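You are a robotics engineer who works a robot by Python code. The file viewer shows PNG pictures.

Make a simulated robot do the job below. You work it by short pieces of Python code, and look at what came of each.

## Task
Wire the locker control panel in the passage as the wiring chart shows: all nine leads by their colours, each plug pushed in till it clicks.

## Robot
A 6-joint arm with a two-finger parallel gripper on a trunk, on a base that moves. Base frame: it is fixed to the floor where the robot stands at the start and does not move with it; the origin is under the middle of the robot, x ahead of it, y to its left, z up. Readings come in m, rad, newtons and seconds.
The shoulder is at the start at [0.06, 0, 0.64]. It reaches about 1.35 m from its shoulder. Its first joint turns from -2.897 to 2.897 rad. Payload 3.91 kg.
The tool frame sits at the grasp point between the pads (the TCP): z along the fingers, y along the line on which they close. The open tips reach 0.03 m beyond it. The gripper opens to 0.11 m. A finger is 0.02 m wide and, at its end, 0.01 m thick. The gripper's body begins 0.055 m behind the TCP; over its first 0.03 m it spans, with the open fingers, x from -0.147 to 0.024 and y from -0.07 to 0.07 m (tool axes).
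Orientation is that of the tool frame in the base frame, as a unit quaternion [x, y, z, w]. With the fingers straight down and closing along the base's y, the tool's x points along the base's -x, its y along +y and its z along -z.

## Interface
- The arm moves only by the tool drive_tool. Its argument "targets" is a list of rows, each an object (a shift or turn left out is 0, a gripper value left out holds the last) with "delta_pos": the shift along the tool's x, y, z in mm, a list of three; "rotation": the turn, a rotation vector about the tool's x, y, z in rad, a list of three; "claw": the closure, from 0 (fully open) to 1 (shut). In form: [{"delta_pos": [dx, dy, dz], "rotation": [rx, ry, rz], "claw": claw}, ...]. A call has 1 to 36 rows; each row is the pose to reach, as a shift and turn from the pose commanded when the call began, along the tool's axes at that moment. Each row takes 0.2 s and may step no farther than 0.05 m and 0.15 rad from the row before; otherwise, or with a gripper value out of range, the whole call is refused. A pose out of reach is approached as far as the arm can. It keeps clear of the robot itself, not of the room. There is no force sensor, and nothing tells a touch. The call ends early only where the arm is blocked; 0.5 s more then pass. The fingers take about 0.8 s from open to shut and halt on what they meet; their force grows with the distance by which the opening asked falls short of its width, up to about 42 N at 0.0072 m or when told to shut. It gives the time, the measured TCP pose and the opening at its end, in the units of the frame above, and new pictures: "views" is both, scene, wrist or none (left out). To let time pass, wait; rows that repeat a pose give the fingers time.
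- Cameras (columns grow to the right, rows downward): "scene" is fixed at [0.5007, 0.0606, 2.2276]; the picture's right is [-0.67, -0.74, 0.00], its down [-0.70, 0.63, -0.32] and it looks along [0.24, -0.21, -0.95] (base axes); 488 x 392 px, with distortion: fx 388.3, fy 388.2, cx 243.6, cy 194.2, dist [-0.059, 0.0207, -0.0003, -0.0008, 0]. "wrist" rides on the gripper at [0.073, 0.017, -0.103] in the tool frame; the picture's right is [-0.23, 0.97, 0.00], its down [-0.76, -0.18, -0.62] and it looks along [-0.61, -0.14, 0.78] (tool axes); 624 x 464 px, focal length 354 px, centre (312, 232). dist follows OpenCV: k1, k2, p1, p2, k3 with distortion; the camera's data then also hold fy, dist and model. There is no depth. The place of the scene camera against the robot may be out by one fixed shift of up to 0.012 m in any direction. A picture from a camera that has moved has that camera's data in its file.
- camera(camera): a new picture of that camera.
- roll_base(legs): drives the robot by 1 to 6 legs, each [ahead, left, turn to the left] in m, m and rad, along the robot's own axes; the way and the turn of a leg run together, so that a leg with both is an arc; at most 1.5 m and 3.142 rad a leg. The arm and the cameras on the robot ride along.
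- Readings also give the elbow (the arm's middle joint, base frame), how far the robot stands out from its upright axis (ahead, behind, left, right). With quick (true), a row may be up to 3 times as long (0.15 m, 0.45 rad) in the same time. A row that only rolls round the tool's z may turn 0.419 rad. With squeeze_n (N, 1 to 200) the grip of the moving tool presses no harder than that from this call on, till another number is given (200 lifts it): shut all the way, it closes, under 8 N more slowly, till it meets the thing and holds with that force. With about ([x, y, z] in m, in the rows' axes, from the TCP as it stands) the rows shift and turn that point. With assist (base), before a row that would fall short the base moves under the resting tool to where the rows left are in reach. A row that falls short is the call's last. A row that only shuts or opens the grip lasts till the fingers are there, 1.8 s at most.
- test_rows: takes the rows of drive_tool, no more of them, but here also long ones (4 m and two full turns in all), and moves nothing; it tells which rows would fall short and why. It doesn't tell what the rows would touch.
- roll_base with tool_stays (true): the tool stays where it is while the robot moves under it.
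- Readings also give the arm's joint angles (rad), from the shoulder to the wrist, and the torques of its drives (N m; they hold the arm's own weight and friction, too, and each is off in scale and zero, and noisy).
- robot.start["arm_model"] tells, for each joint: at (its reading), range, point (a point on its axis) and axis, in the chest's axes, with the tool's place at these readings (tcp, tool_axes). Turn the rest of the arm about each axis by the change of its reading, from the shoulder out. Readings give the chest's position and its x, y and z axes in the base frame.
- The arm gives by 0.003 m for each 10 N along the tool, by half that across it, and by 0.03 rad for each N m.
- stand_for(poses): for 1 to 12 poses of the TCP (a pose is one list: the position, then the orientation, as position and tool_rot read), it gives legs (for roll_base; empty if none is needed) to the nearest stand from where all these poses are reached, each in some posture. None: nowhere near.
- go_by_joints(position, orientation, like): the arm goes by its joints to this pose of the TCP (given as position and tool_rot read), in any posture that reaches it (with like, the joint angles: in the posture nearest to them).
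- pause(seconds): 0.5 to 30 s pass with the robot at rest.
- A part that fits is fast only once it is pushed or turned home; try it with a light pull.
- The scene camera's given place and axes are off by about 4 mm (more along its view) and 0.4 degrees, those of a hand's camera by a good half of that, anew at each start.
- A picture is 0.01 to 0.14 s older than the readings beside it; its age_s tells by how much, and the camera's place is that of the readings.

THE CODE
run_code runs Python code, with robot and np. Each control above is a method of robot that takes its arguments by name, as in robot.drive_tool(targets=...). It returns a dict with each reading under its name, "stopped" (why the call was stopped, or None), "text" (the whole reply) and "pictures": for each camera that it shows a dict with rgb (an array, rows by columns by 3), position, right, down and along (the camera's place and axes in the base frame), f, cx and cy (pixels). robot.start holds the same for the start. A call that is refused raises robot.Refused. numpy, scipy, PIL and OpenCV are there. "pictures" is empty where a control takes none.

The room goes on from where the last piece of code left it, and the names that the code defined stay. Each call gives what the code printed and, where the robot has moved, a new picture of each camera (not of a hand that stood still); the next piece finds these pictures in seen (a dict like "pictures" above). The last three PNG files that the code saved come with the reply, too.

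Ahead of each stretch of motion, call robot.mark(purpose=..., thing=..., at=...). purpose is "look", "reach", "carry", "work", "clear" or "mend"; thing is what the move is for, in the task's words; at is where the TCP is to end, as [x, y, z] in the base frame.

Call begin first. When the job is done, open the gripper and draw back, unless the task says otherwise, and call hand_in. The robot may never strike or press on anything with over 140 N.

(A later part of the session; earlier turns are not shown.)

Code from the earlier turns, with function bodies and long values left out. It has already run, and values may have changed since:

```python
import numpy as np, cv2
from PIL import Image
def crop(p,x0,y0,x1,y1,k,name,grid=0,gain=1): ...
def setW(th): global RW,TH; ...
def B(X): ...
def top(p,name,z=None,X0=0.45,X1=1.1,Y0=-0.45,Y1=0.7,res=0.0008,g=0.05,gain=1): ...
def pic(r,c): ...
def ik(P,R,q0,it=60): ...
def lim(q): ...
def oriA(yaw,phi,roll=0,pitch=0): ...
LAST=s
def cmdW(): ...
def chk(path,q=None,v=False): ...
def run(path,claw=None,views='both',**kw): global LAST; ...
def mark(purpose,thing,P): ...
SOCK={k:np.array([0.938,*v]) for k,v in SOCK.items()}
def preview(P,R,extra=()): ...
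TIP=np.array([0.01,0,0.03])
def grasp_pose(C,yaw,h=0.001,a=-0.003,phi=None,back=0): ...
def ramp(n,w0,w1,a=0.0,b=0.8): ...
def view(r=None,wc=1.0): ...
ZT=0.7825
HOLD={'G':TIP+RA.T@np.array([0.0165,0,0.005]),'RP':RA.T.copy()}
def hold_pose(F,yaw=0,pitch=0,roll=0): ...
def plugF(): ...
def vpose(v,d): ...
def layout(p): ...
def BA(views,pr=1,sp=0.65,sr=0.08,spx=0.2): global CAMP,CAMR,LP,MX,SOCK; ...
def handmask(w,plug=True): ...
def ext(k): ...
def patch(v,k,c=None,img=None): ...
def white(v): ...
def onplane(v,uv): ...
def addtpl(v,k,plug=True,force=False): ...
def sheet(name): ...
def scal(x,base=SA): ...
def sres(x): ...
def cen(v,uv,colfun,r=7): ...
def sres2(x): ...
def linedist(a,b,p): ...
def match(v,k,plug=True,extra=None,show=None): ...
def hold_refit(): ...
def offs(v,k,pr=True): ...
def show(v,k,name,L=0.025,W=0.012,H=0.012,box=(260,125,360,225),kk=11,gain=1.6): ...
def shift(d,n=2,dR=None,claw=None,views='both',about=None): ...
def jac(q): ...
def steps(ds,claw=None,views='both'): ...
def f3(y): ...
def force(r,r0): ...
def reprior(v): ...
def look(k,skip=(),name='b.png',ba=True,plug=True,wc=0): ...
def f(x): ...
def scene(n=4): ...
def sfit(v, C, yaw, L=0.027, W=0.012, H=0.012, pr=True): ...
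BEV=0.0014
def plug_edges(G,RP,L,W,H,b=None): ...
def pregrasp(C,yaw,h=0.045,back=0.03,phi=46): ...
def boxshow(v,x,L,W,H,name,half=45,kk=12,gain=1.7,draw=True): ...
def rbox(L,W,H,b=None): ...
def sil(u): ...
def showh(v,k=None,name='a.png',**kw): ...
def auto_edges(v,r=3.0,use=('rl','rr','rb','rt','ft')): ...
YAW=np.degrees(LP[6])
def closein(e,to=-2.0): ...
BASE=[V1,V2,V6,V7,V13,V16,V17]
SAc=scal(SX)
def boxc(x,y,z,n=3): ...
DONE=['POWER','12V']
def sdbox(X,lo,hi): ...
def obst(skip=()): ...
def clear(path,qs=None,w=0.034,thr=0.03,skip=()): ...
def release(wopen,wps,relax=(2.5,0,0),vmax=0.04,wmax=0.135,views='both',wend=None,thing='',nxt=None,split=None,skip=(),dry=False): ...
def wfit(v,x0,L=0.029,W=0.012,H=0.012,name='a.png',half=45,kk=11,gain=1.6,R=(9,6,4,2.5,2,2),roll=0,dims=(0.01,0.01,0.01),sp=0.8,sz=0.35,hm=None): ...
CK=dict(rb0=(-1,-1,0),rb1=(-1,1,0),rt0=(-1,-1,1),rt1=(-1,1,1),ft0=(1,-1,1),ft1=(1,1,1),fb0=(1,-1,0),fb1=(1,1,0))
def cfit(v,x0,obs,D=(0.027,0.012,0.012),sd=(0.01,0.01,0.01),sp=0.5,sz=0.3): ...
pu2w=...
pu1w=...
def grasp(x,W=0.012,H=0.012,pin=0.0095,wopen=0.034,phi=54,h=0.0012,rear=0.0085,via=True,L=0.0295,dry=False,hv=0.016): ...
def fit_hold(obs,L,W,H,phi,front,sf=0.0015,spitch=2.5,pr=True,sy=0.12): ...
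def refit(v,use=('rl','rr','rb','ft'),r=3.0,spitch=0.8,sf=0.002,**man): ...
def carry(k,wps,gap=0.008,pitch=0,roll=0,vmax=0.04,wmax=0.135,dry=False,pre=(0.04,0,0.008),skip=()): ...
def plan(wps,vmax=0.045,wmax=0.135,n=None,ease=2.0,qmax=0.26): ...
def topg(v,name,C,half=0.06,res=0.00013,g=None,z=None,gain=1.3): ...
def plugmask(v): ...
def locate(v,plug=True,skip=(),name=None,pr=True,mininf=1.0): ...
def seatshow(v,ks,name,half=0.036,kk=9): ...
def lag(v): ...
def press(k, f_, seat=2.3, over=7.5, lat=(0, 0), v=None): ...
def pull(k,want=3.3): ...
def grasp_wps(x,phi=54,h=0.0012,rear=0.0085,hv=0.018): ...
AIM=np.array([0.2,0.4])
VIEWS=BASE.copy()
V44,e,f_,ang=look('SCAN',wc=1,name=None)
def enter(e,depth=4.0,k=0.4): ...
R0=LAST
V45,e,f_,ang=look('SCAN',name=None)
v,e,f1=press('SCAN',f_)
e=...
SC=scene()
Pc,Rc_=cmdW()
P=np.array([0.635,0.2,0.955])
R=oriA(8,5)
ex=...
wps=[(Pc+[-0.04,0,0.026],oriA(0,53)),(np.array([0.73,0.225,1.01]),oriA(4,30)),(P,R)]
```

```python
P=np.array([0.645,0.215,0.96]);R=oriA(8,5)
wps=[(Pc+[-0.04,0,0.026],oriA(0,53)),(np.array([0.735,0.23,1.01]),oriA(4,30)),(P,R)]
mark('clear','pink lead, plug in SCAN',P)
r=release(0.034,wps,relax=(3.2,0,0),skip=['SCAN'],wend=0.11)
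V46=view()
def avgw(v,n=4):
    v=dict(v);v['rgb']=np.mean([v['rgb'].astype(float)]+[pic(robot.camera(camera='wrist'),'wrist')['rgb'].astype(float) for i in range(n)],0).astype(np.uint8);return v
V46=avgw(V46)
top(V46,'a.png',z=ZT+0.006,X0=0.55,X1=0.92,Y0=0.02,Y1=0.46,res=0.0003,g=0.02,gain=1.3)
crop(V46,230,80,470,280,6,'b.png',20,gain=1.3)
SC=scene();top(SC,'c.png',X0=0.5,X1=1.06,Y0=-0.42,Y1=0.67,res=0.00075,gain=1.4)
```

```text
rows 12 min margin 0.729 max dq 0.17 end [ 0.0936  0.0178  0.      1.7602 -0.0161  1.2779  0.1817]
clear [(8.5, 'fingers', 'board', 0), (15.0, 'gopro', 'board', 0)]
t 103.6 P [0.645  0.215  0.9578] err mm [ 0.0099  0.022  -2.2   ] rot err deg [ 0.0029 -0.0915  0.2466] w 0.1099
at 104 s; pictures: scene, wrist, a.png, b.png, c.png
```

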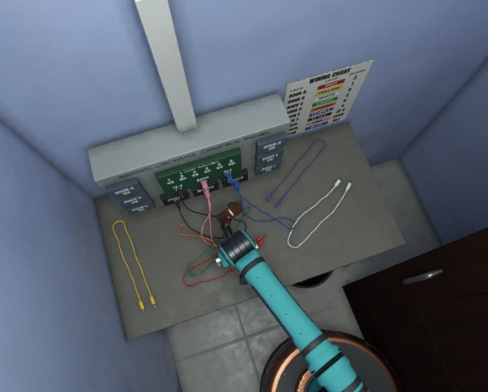

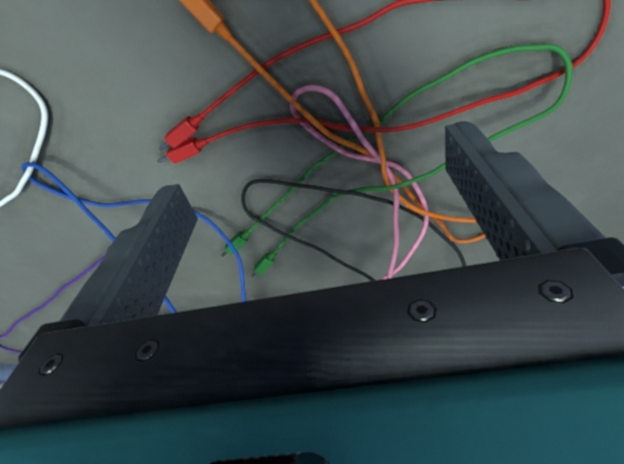

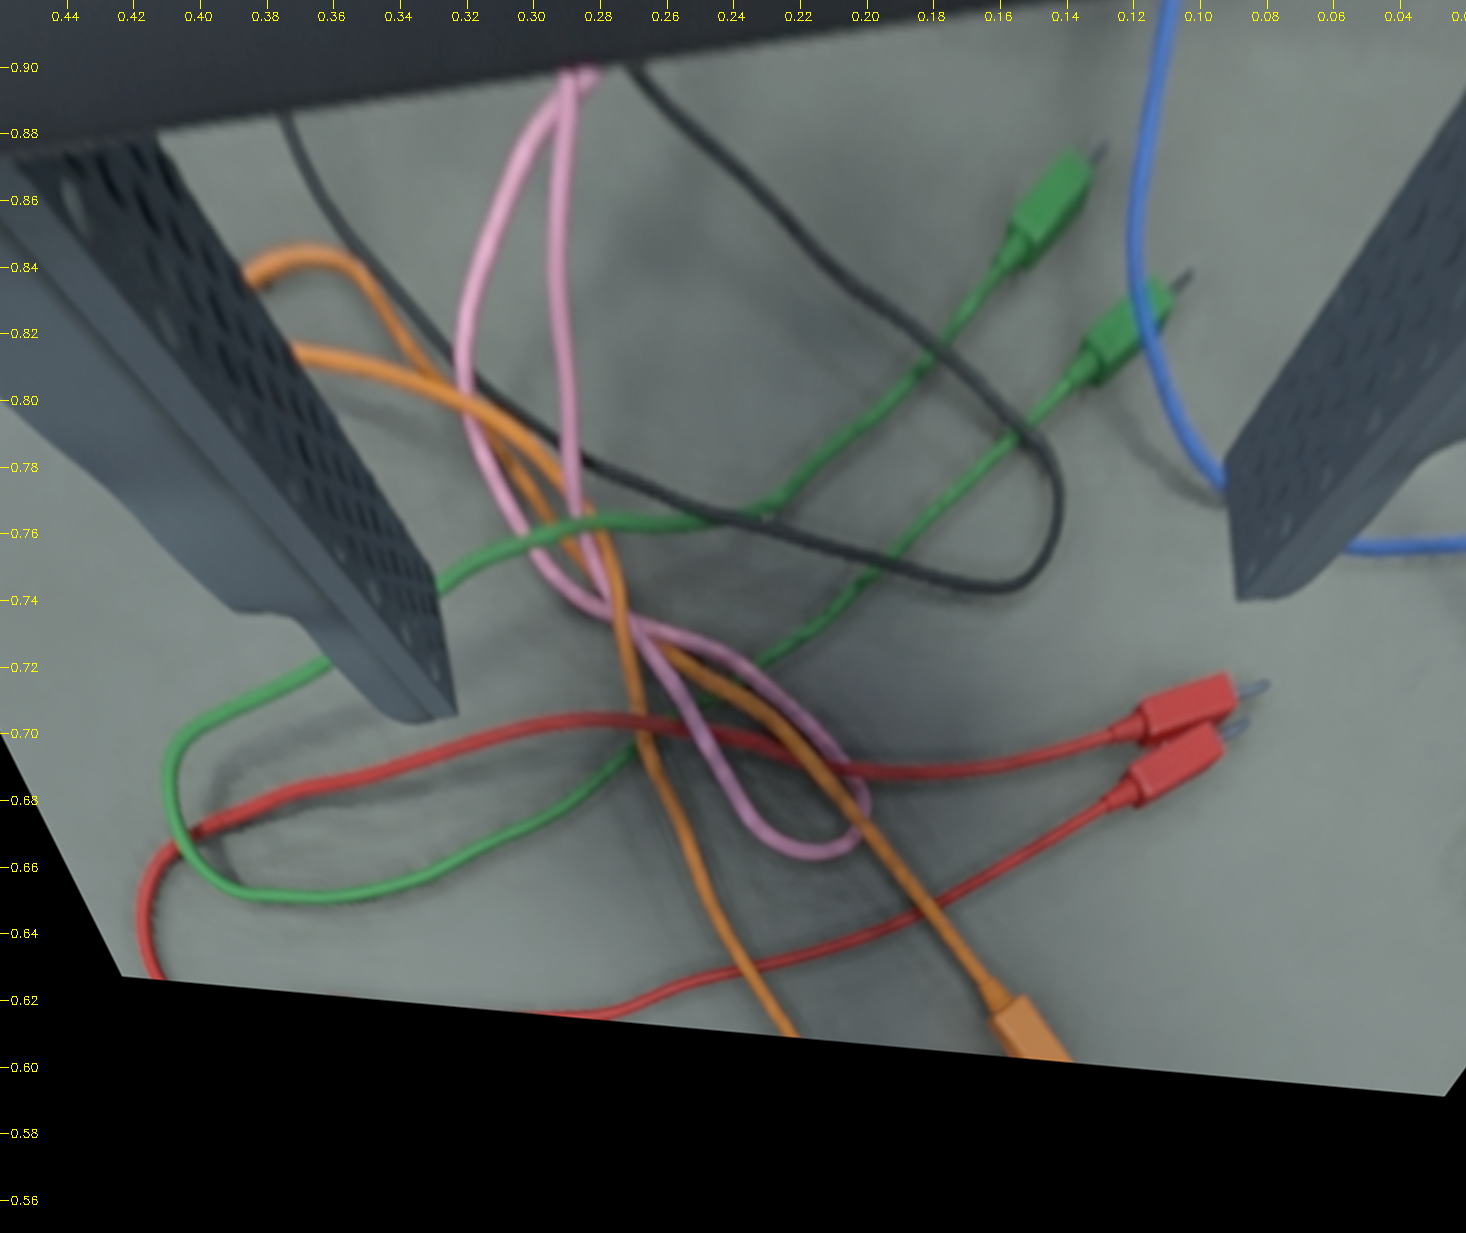

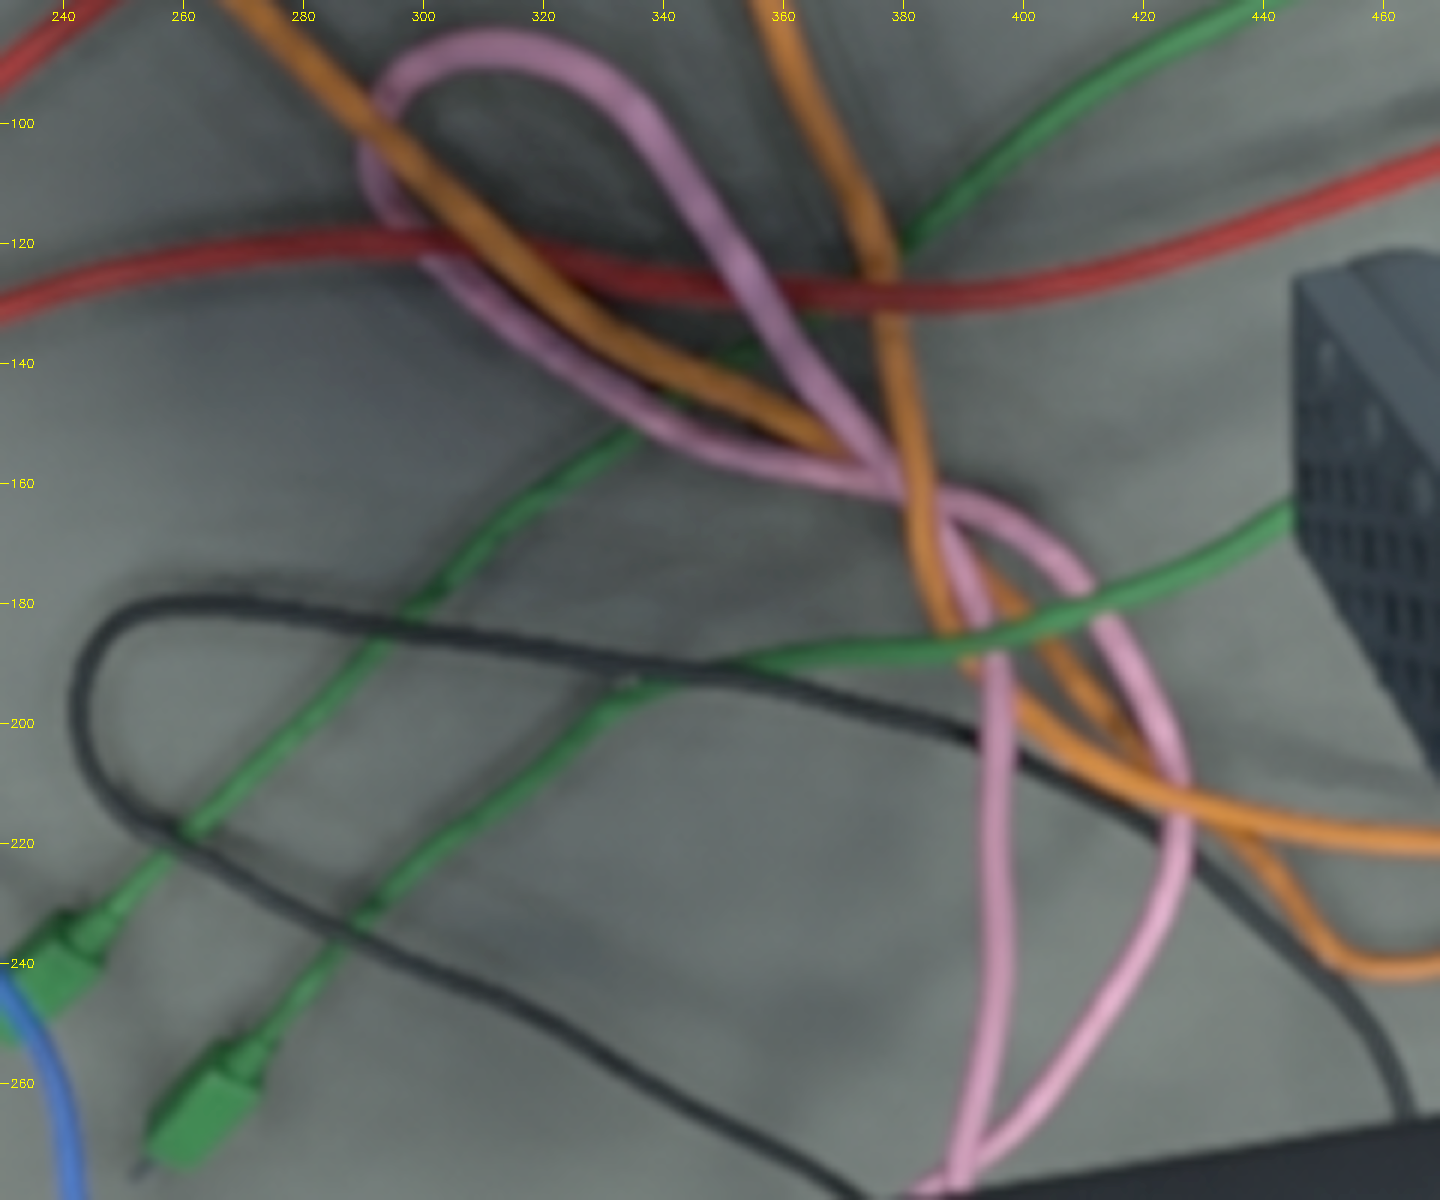

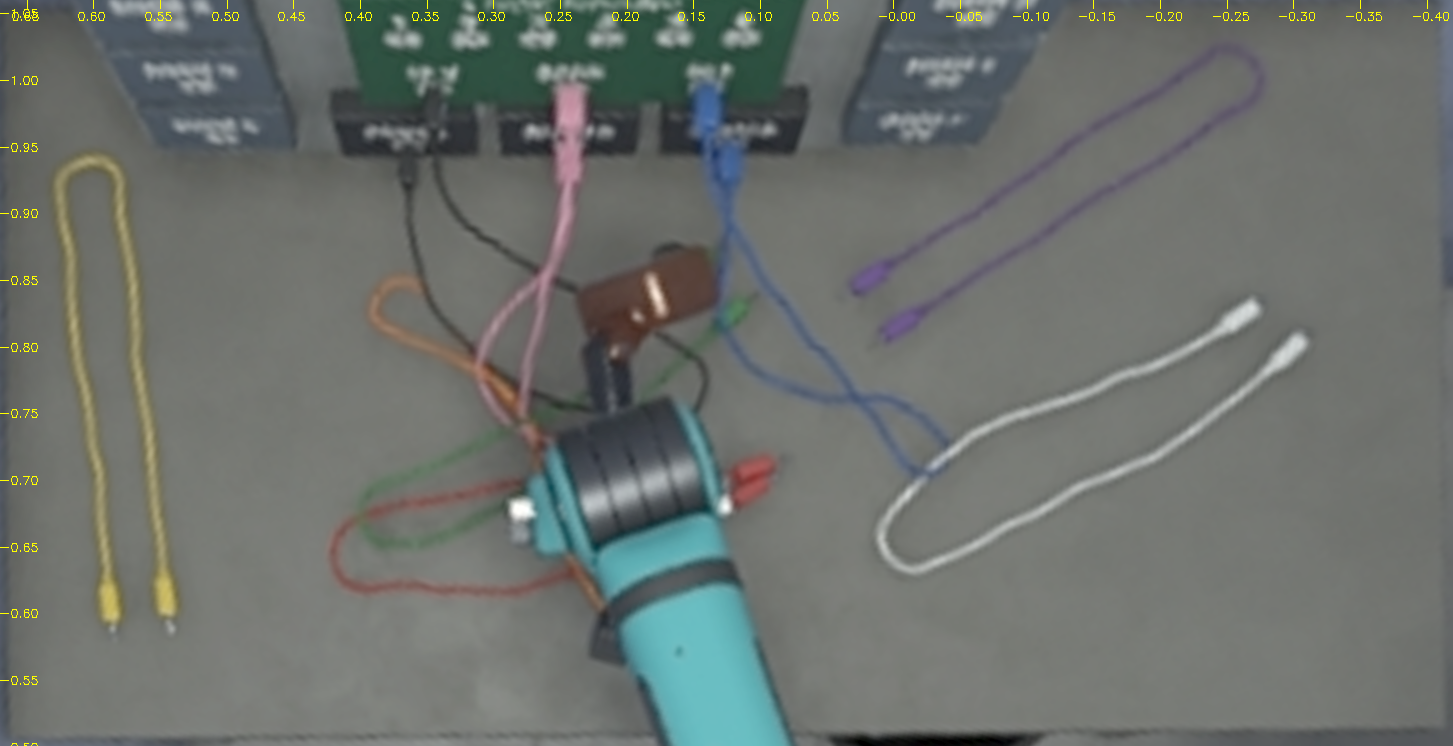

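```python
JW,JH=0.010,0.010
g1=sfit(SAc if False else SC,[0.826,0.121],-48,W=0.01,H=0.01,pr=False)
PLG={'g1':(0.859,0.146,-45),'g2':(0.824,0.122,-48),'pu1':pu1w[:3],'pu2':pu2w[:3],'y1':sfit(SC,[0.612,0.588],183,W=.01,H=.01),'y2':sfit(SC,[0.617,0.546],185,W=.01,H=.01)}
def test(P,R,w=0.024,thr=0.012,skip=()):
    yawt=np.degrees(np.arctan2(R[1,2],R[0,2]));sg=np.sign(((yawt-np.degrees(np.arctan2(P[1],P[0])))+180)%360-180)
    q,e=ik(B(P),RW@R,np.array([0.2,0,0,1.8,0.9*sg,1.0,-1.3*sg]))
    print('   q',np.round(q,2),'margin %.2f'%lim(q),end=' ');return clear([(P,R)],[q,q],w=w,thr=thr,skip=skip)
for k,x in PLG.items():
    for phi in (54,45,35,20):
        print(k,phi,end='');test(*grasp_pose(x[:2],x[2],phi=phi,a=-0.0045))
```

```text
scene fit [  0.608    0.5878 185.9912]
scene fit [  0.6129   0.546  186.2958]
g1 54   q [ 0.05  0.32  0.    1.82 -1.17  0.93  1.87] margin 0.74 clear [(1.0, 'fingers', 'table', 0)]
g1 45   q [ 0.08  0.32  0.    1.77 -0.94  0.9   1.68] margin 0.79 clear [(1.0, 'fingers', 'table', 0)]
g1 35   q [ 0.12  0.32  0.    1.71 -0.69  0.91  1.46] margin 0.85 clear [(1.0, 'fingers', 'table', 0)]
g1 20   q [ 0.18  0.35  0.    1.62 -0.35  1.01  1.18] margin 0.95 clear [(1.0, 'fingers', 'table', 0), (6.7, 'gopro', 'board', 0), (11.2, 'gopro', 'doorsR', 0), (11.8, 'bracket', 'plug NET', 0)]
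g2 54   q [ 0.06  0.27  0.    1.89 -1.17  0.96  1.91] margin 0.68 clear [(1.0, 'fingers', 'table', 0)]
g2 45   q [ 0.09  0.27  0.    1.84 -0.95  0.92  1.72] margin 0.72 clear [(1.0, 'fingers', 'table', 0)]
g2 35   q [ 0.13  0.27  0.    1.79 -0.71  0.92  1.51] margin 0.78 clear [(1.0, 'fingers', 'table', 0)]
g2 20   q [ 0.2   0.3   0.    1.7  -0.36  0.99  1.22] margin 0.86 clear [(1.0, 'fingers', 'table', 0)]
pu1 54   q [ 0.6   0.62  0.    1.33  0.68  1.85 -2.34] margin 0.16 clear [(-25.6, 'body', 'doorsR', 0), (-14.9, 'body', 'box', 0), (-1.2, 'gopro', 'doorsR', 0), (1.0, 'fingers', 'table', 0), (4.0, 'neck', 'doorsR', 0), (4.6, 'bracket', 'doorsR', 0)]
pu1 45   q [ 0.58  0.58  0.    1.36  0.58  1.75 -2.34] margin 0.26 clear [(-24.5, 'body', 'doorsR', 0), (-11.5, 'body', 'box', 0), (-2.3, 'neck', 'doorsR', 0), (1.0, 'fingers', 'table', 0), (3.0, 'wrist', 'box', 0), (3.3, 'bracket', 'doorsR', 0)]
pu1 35   q [ 0.55  0.53  0.    1.39  0.46  1.63 -2.32] margin 0.38 clear [(-21.3, 'body', 'doorsR', 0), (-5.1, 'wrist', 'doorsR', 0), (-3.0, 'body', 'box', 0), (0.7, 'neck', 'doorsR', 0), (1.0, 'fingers', 'table', 0), (6.6, 'wrist', 'box', 0), (11.0, 'bracket', 'doorsR', 0)]
pu1 20   q [ 0.5   0.46  0.    1.45  0.28  1.44 -2.27] margin 0.57 clear [(-14.8, 'body', 'doorsR', 0), (-14.4, 'wrist', 'doorsR', 0), (1.0, 'fingers', 'table', 0), (7.4, 'wrist', 'box', 0), (8.0, 'neck', 'doorsR', 0)]
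pu2 54   q [ 0.63  0.58  0.    1.42  0.65  1.85 -2.39] margin 0.16 clear [(1.0, 'fingers', 'table', 0), (7.1, 'body', 'doorsR', 0)]
pu2 45   q [ 0.61  0.53  0.    1.44  0.55  1.74 -2.39] margin 0.27 clear [(1.0, 'fingers', 'table', 0), (5.2, 'body', 'doorsR', 0)]
pu2 35   q [ 0.58  0.48  0.    1.47  0.45  1.61 -2.37] margin 0.39 clear [(1.0, 'fingers', 'table', 0), (4.5, 'body', 'doorsR', 0)]
pu2 20   q [ 0.53  0.41  0.    1.54  0.28  1.42 -2.31] margin 0.58 clear [(1.0, 'fingers', 'table', 0)]
y1 54   q [-0.26  0.69  0.    1.23  0.5   2.04 -2.54] margin -0.03 clear [(-5.2, 'body', 'left', 0), (1.0, 'fingers', 'table', 0), (1.2, 'gopro', 'left', 0), (2.9, 'wrist', 'left', 0)]
y1 45   q [-0.27  0.63  0.    1.27  0.42  1.91 -2.56] margin 0.10 clear [(-3.9, 'body', 'left', 0), (1.0, 'fingers', 'table', 0), (4.1, 'gopro', 'left', 0), (5.1, 'wrist', 'left', 0)]
y1 35   q [-0.29  0.57  0.    1.32  0.33  1.76 -2.57] margin 0.25 clear [(-2.2, 'body', 'left', 0), (1.0, 'fingers', 'table', 0), (7.2, 'gopro', 'left', 0), (8.1, 'wrist', 'left', 0)]
y1 20   q [-0.33  0.48  0.    1.42  0.2   1.52 -2.55] margin 0.45 clear [(0.9, 'body', 'left', 0), (1.0, 'fingers', 'table', 0), (11.7, 'gopro', 'left', 0)]
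y2 54   q [-0.22  0.65  0.    1.29  0.46  2.03 -2.6 ] margin -0.02 clear [(1.0, 'fingers', 'table', 0)]
y2 45   q [-0.23  0.6   0.    1.33  0.39  1.9  -2.61] margin 0.11 clear [(1.0, 'fingers', 'table', 0)]
y2 35   q [-0.25  0.53  0.    1.39  0.31  1.75 -2.62] margin 0.26 clear [(1.0, 'fingers', 'table', 0)]
y2 20   q [-0.29  0.44  0.    1.48  0.19  1.51 -2.59] margin 0.41 clear [(1.0, 'fingers', 'table', 0)]
at 104 s; pictures: none, as the robot has not moved
```

```python
g1=np.array([0.859,0.146,-45.])
P,R=grasp_pose(g1[:2],-40,h=0.045,back=0.035,phi=41)
Pm,Rm=grasp_pose(g1[:2],-30,h=0.13,back=0.11,phi=30)
pa=plan([(Pm,Rm),(P,R)],vmax=0.035);qs=chk(pa);clear(pa,qs,w=0.06)
mark('reach','green lead, first plug',grasp_pose(g1[:2],-40,phi=45)[0])
r=run(pa,ramp(len(pa),0.11,0.028,0,0.55))
V47=view();boxshow(V47,g1,0.026,0.01,0.01,'a.png',draw=False,half=50,kk=11,gain=1.4)
```

```text
rows 12 min margin 0.733 max dq 0.17 end [ 0.0633  0.2467  0.      1.7653 -0.8085  0.9028  1.4918]
clear []
t 106.3 P [0.8204 0.1789 0.856 ] err mm [-0.1447  0.6854 -0.7019] rot err deg [ 0.0479  0.2764 -0.2545] w 0.0279
at 106 s; pictures: scene, wrist, a.png
```

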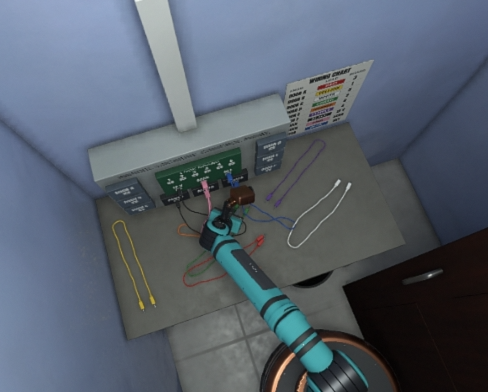

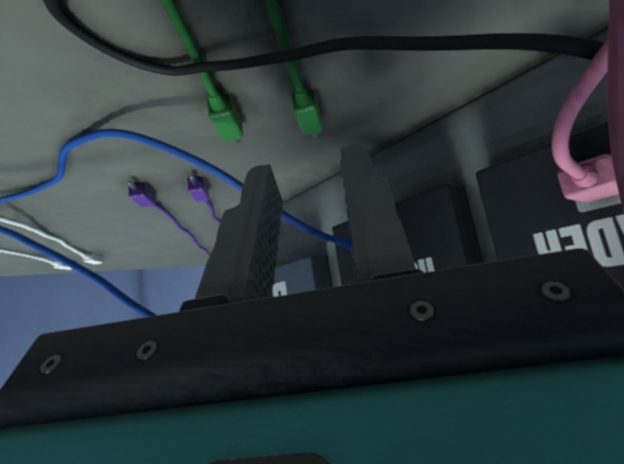

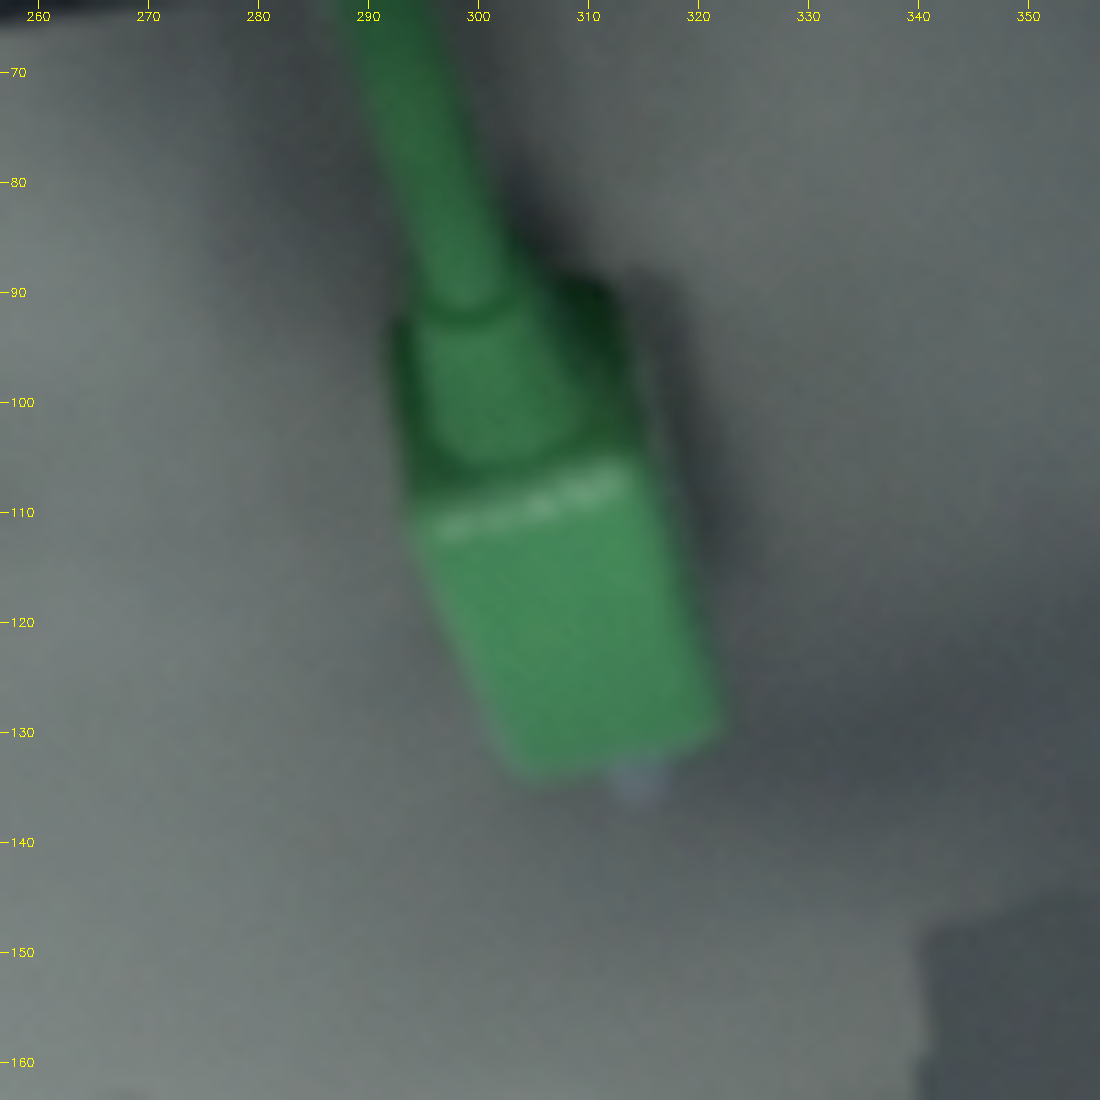

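```python
import inspect
xg=cfit(V47,g1,dict(rb0=(291.3,92),rb1=(312.3,87.8),rt0=(294,112),rt1=(315.5,107),ft0=(303.5,135.3),ft1=(322.8,130.3)),D=(0.026,0.010,0.0103))
boxshow(V47,xg,0.026,0.010,0.0103,'a.png')
Image.fromarray(V47['rgb']).resize((1248,928),Image.BICUBIC).save('b.png')
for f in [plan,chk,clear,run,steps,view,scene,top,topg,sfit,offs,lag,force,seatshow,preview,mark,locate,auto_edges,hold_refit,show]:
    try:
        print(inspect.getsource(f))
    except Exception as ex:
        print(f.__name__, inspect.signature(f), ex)
print(CK)
```

```text
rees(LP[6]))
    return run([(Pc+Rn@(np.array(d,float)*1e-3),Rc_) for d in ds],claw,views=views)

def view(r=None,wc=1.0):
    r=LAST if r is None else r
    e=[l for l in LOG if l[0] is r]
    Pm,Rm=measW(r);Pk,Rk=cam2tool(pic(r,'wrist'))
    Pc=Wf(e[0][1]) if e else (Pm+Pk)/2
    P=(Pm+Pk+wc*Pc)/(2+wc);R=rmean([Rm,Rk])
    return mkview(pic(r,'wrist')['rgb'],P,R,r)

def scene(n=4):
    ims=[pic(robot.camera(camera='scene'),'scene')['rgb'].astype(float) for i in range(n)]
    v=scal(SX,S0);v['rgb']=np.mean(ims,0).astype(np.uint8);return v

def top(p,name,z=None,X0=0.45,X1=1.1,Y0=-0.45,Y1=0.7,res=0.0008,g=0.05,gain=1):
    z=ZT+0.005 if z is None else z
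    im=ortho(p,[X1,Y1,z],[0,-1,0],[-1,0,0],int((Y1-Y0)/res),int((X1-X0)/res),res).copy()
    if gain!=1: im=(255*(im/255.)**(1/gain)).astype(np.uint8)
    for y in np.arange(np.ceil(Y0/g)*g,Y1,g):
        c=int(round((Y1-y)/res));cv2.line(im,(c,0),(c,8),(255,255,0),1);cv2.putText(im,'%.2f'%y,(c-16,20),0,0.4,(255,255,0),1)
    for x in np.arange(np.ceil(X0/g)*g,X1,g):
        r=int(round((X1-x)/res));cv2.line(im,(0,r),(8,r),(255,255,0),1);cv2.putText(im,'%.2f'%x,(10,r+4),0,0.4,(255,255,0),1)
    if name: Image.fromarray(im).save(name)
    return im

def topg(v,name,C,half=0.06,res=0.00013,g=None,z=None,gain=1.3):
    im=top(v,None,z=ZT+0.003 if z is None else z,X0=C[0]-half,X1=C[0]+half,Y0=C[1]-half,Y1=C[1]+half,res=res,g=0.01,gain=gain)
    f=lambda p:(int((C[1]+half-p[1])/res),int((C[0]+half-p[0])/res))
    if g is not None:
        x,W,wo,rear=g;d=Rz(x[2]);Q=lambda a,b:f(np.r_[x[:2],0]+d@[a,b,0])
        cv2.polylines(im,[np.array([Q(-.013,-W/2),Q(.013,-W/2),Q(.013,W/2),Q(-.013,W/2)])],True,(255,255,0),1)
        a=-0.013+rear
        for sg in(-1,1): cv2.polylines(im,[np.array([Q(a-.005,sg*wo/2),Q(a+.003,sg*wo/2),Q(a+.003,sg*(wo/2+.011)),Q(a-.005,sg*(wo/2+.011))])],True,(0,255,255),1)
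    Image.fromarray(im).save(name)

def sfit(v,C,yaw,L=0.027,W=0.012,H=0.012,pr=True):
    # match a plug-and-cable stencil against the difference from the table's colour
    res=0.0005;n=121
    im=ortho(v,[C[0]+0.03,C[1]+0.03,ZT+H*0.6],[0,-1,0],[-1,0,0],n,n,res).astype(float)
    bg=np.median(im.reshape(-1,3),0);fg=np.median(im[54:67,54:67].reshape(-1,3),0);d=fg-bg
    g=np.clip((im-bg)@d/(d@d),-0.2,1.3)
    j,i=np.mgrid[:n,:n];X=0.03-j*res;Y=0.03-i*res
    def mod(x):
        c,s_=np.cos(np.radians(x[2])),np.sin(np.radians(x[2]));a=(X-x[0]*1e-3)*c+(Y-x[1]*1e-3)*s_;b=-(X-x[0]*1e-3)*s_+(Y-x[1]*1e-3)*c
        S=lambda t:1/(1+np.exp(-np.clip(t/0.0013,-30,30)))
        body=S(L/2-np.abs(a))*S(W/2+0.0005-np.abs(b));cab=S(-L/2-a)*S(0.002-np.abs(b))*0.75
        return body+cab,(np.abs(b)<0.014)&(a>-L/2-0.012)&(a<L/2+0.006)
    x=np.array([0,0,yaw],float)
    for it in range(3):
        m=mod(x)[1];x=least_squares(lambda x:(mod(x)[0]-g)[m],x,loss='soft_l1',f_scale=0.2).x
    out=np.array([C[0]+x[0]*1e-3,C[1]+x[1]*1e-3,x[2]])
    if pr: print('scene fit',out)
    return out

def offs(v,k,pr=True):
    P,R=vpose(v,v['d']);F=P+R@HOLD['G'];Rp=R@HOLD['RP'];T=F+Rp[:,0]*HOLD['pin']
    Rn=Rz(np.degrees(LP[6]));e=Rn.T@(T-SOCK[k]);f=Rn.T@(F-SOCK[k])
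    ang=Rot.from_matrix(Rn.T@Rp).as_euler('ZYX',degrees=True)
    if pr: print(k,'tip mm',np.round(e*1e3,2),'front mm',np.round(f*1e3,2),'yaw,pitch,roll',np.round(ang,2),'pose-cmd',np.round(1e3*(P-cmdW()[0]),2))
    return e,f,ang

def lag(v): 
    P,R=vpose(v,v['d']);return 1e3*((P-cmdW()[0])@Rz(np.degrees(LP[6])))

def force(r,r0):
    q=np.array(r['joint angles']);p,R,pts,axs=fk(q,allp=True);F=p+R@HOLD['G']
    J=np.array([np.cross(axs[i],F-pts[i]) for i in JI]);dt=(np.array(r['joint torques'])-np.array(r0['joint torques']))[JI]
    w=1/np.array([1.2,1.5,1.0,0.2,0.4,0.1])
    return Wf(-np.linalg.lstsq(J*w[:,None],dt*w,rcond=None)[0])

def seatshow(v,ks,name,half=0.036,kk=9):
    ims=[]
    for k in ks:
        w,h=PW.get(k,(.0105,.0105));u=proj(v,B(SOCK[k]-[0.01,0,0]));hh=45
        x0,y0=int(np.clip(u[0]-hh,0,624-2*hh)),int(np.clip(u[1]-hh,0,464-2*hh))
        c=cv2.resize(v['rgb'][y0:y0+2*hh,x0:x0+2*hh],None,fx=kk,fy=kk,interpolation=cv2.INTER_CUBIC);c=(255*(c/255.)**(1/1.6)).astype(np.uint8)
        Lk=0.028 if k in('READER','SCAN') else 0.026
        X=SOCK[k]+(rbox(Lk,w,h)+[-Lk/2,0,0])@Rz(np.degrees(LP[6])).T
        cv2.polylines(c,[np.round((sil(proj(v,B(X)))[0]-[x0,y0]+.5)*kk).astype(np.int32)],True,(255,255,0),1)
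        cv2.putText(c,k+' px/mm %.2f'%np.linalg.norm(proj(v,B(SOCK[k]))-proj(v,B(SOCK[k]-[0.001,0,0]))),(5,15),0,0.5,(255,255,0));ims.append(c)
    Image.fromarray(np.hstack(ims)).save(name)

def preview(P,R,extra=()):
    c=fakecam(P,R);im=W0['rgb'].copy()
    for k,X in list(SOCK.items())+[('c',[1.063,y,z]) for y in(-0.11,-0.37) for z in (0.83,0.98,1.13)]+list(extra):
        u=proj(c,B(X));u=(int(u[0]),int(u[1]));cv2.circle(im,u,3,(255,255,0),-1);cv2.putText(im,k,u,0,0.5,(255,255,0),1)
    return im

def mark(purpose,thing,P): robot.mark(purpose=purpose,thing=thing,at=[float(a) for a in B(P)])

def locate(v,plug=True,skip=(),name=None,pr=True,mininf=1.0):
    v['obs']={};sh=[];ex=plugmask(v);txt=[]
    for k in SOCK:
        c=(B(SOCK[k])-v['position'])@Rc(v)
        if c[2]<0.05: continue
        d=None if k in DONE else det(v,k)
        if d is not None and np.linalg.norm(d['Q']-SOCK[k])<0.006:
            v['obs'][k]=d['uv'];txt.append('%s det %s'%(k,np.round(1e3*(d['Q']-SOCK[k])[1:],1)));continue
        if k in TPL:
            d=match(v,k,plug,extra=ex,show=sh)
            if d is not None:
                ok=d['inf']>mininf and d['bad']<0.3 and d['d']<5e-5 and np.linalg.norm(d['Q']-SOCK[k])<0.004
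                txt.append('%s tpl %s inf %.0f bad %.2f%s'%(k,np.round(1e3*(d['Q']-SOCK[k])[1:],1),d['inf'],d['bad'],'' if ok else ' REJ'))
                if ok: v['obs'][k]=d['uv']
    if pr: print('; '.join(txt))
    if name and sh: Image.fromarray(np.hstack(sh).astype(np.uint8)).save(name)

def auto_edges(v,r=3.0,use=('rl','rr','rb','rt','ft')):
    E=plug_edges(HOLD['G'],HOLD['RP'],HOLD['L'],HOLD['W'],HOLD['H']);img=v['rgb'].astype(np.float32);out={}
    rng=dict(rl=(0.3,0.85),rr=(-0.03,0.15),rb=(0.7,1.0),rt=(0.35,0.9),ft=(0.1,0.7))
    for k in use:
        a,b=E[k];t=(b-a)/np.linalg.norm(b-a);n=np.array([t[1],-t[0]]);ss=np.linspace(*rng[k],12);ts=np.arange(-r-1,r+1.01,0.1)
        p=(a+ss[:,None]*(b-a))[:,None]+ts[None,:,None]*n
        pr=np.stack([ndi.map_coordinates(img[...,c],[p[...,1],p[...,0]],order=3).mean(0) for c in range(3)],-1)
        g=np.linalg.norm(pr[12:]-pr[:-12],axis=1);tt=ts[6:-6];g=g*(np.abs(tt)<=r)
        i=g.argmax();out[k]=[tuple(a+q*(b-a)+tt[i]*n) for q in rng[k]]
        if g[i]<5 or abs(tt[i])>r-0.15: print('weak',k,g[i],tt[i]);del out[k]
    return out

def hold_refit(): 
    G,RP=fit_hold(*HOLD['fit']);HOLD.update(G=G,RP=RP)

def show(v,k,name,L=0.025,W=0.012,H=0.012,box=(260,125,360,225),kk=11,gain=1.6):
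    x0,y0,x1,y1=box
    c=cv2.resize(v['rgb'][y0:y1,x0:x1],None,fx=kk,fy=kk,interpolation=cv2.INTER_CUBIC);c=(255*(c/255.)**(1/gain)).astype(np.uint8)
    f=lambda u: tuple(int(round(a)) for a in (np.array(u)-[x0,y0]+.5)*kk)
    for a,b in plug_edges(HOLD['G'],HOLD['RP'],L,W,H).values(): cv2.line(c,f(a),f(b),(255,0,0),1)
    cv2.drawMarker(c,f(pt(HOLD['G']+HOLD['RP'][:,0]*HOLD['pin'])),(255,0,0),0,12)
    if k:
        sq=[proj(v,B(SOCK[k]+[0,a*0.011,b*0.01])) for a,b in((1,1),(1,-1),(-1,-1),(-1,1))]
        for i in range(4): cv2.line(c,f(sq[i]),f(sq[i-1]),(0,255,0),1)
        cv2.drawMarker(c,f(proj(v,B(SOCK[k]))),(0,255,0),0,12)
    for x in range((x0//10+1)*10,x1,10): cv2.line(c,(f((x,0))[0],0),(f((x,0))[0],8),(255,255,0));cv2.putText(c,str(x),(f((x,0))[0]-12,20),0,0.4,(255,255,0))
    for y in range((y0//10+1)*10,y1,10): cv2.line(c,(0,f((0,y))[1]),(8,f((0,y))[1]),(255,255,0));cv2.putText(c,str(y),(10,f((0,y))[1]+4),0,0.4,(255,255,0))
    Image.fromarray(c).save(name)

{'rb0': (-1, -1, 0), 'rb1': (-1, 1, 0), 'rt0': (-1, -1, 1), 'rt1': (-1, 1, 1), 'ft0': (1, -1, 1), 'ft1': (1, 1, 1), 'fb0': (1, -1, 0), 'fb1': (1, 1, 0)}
at 106 s; pictures: a.png, b.png
```

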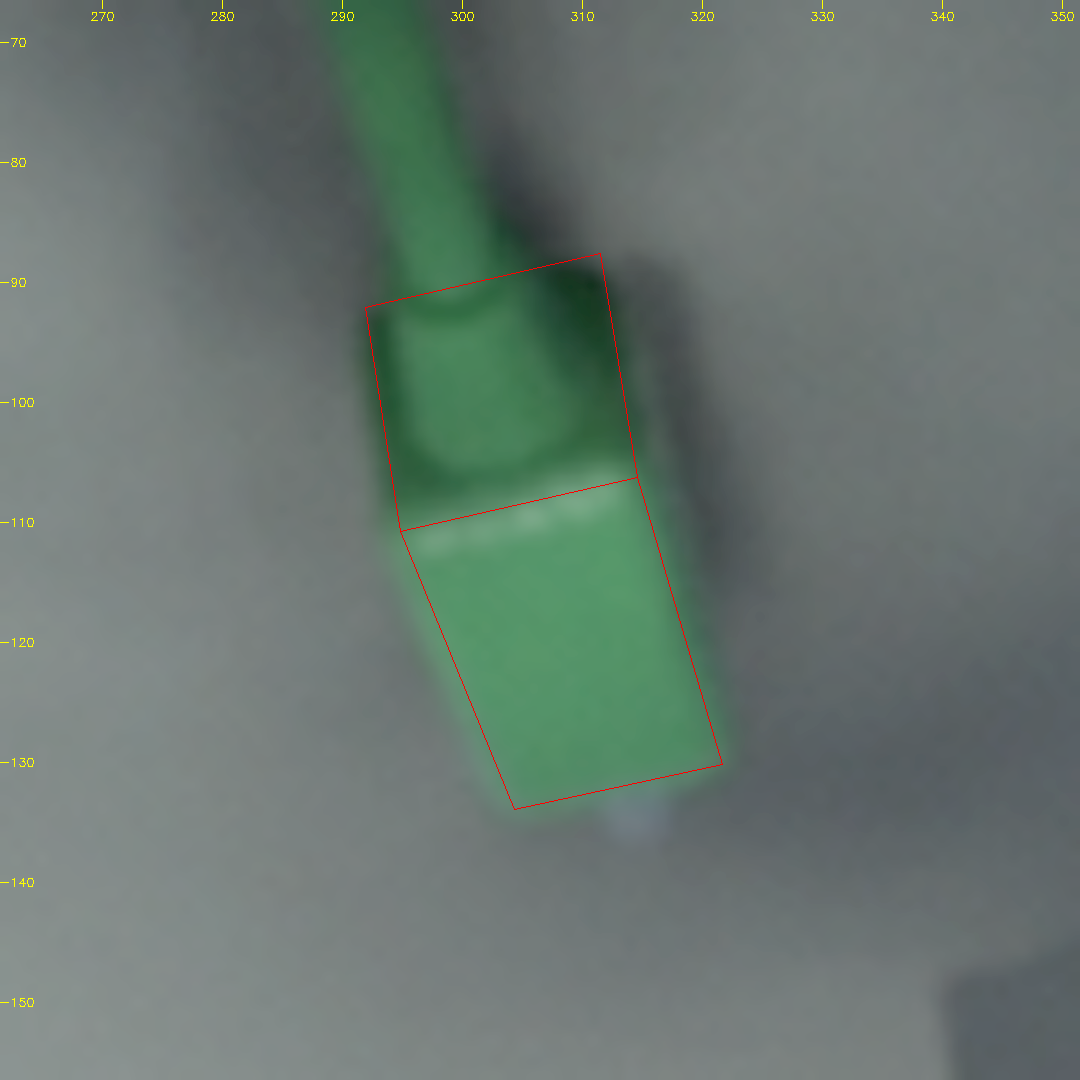

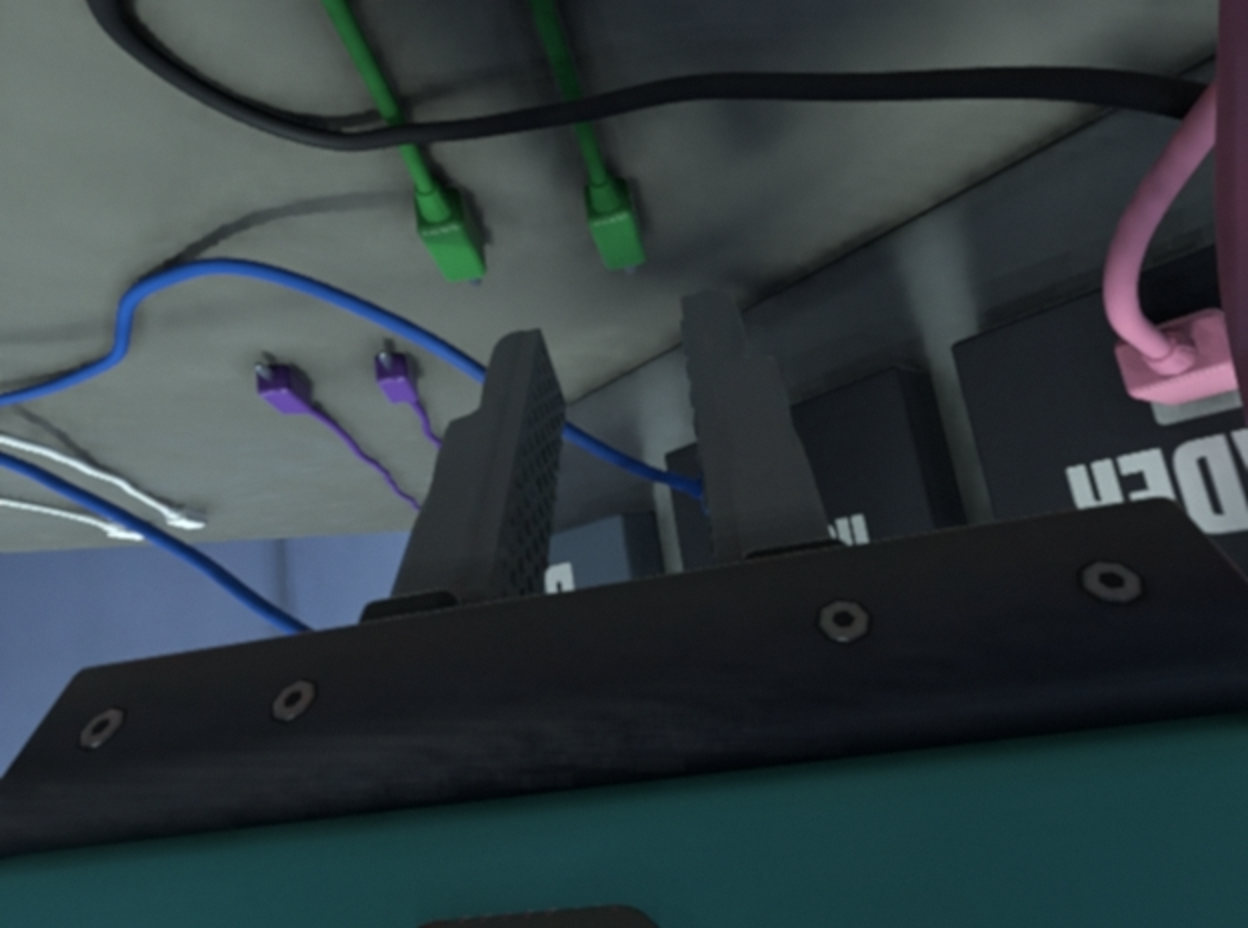

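```python
xg=cfit(V47,g1,dict(rb0=(291.3,92),rb1=(312.3,87.8),rt0=(294,112),rt1=(315.5,107),ft0=(303.5,135.3),ft1=(322.8,130.3)),D=(0.026,0.010,0.0103),sd=(2,1,1))
print(xg)
SC=scene();top(SC,'a.png',gain=1.3)
```

```text
corner fit [858.  147.7 -40.9   0.   -0.   25.9  10.9  10.8] max res 0.5 shift mm [-1.   1.7]
[  0.858    0.1477 -40.9232   0.7825   0.0259   0.0109   0.0108]
at 106 s; pictures: a.png
```

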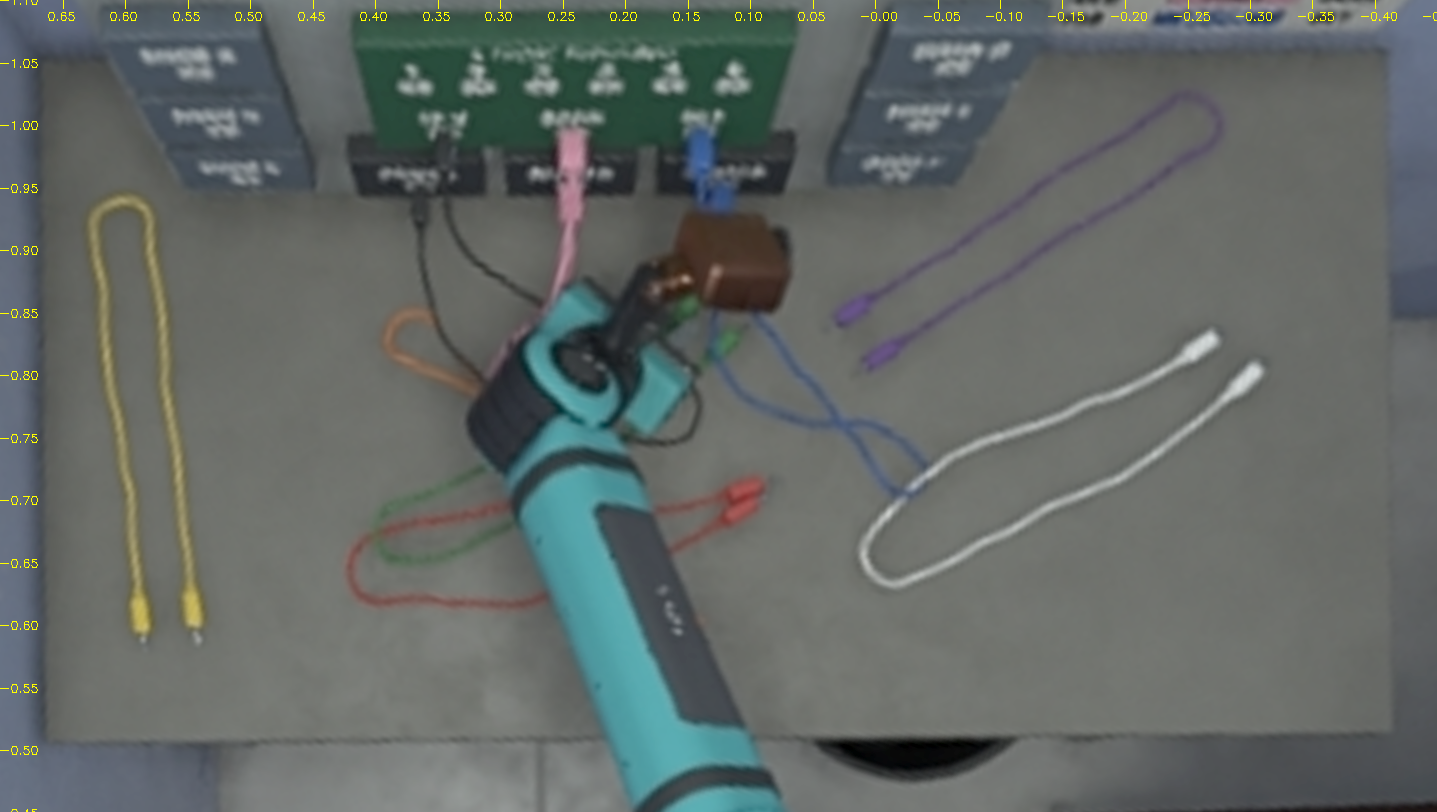

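```python
xg=cfit(V47,g1,dict(rb0=(291.3,92),rb1=(312.3,87.8),rt0=(294,112),rt1=(315.5,107),ft0=(303.5,135.3),ft1=(322.8,130.3)),D=(0.026,0.011,0.011))
for phi in (41,45,48):
    pa=grasp(xg,W=0.011,H=0.011,pin=0.014,wopen=0.028,phi=phi,L=0.026,dry=True)
topg(V47,'a.png',xg,g=(xg,0.011,0.028,0.0085))
print(TIP,HOLD,BEV)
```

```text
corner fit [857.9 147.7 -40.9  -0.1   0.1  26.   11.   11. ] max res 0.6 shift mm [-1.1  1.7]
rows 5 min margin 0.795 max dq 0.04 end [ 0.0989  0.3041  0.      1.7709 -0.8463  0.8473  1.5367]
clear [(1.2, 'fingers', 'table', 4), (12.3, 'gopro', 'plug NET', 3), (19.3, 'body', 'plug READER', 4)]
rows 5 min margin 0.770 max dq 0.05 end [ 0.0841  0.3019  0.      1.7955 -0.9549  0.8445  1.6328]
clear [(1.2, 'fingers', 'table', 4), (19.3, 'body', 'plug READER', 4)]
rows 5 min margin 0.752 max dq 0.09 end [ 0.0733  0.3014  0.      1.8135 -1.0366  0.8478  1.7053]
clear [(1.2, 'fingers', 'table', 4), (18.2, 'body', 'plug READER', 4)]
[0.01 0.   0.03] {'G': array([-0.0069,  0.    ,  0.0478]), 'RP': array([[-0.5903,  0.    , -0.8072],
       [ 0.    ,  1.    ,  0.    ],
       [ 0.8072,  0.    , -0.5903]]), 'pin': 0.008, 'fit': ({'ft': [(303, 183.3), (320, 179.8)], 'rb': [(304, 147), (316, 143.7)], 'rl': [(281.8, 157)], 'rr': [(322, 149)]}, 0.0315, 0.0165, 0.0107, 54, 0.022, 0.002, 0.6), 'phi': 54, 'L': 0.0315, 'W': 0.0165, 'H': 0.0107, 'front': 0.022} 0.0014
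at 106 s; pictures: a.png
```

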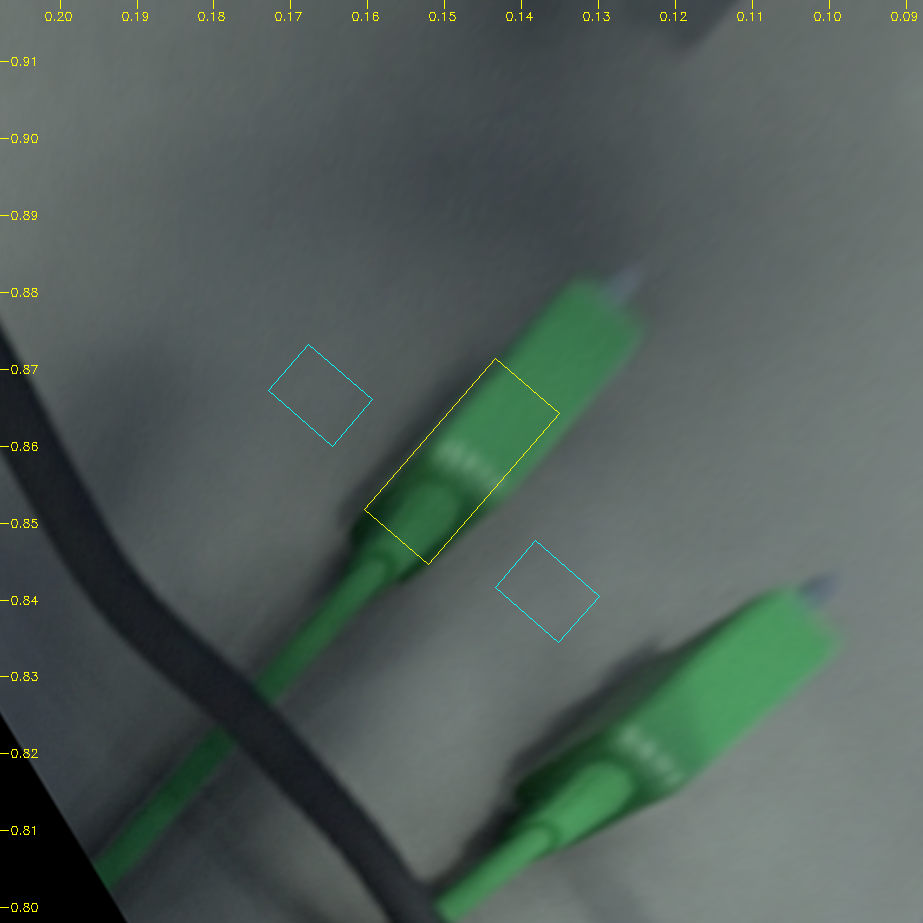

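```python
mark('reach','green lead, first plug',grasp_pose(xg[:2],xg[2],h=0.0012,a=-0.0045,phi=45)[0])
V48=grasp(xg,W=0.011,H=0.011,pin=0.014,wopen=0.028,phi=45,L=0.026)
showh(V48,None,'a.png')
Image.fromarray(V48['rgb']).resize((1248,928),Image.BICUBIC).save('b.png')
```

```text
rows 5 min margin 0.770 max dq 0.05 end [ 0.0841  0.3019  0.      1.7955 -0.9549  0.8445  1.6328]
clear [(1.2, 'fingers', 'table', 4), (19.3, 'body', 'plug READER', 4)]
t 108.2 P [0.8446 0.1617 0.8131] err mm [0.7684 1.7847 1.1157] rot err deg [-0.0249 -0.3083 -0.0463] w 0.0106
[2.07, -39.82, 0.87, -17.52, -0.92, -0.26, 0.06]
at 108 s; pictures: scene, wrist, a.png, b.png
```

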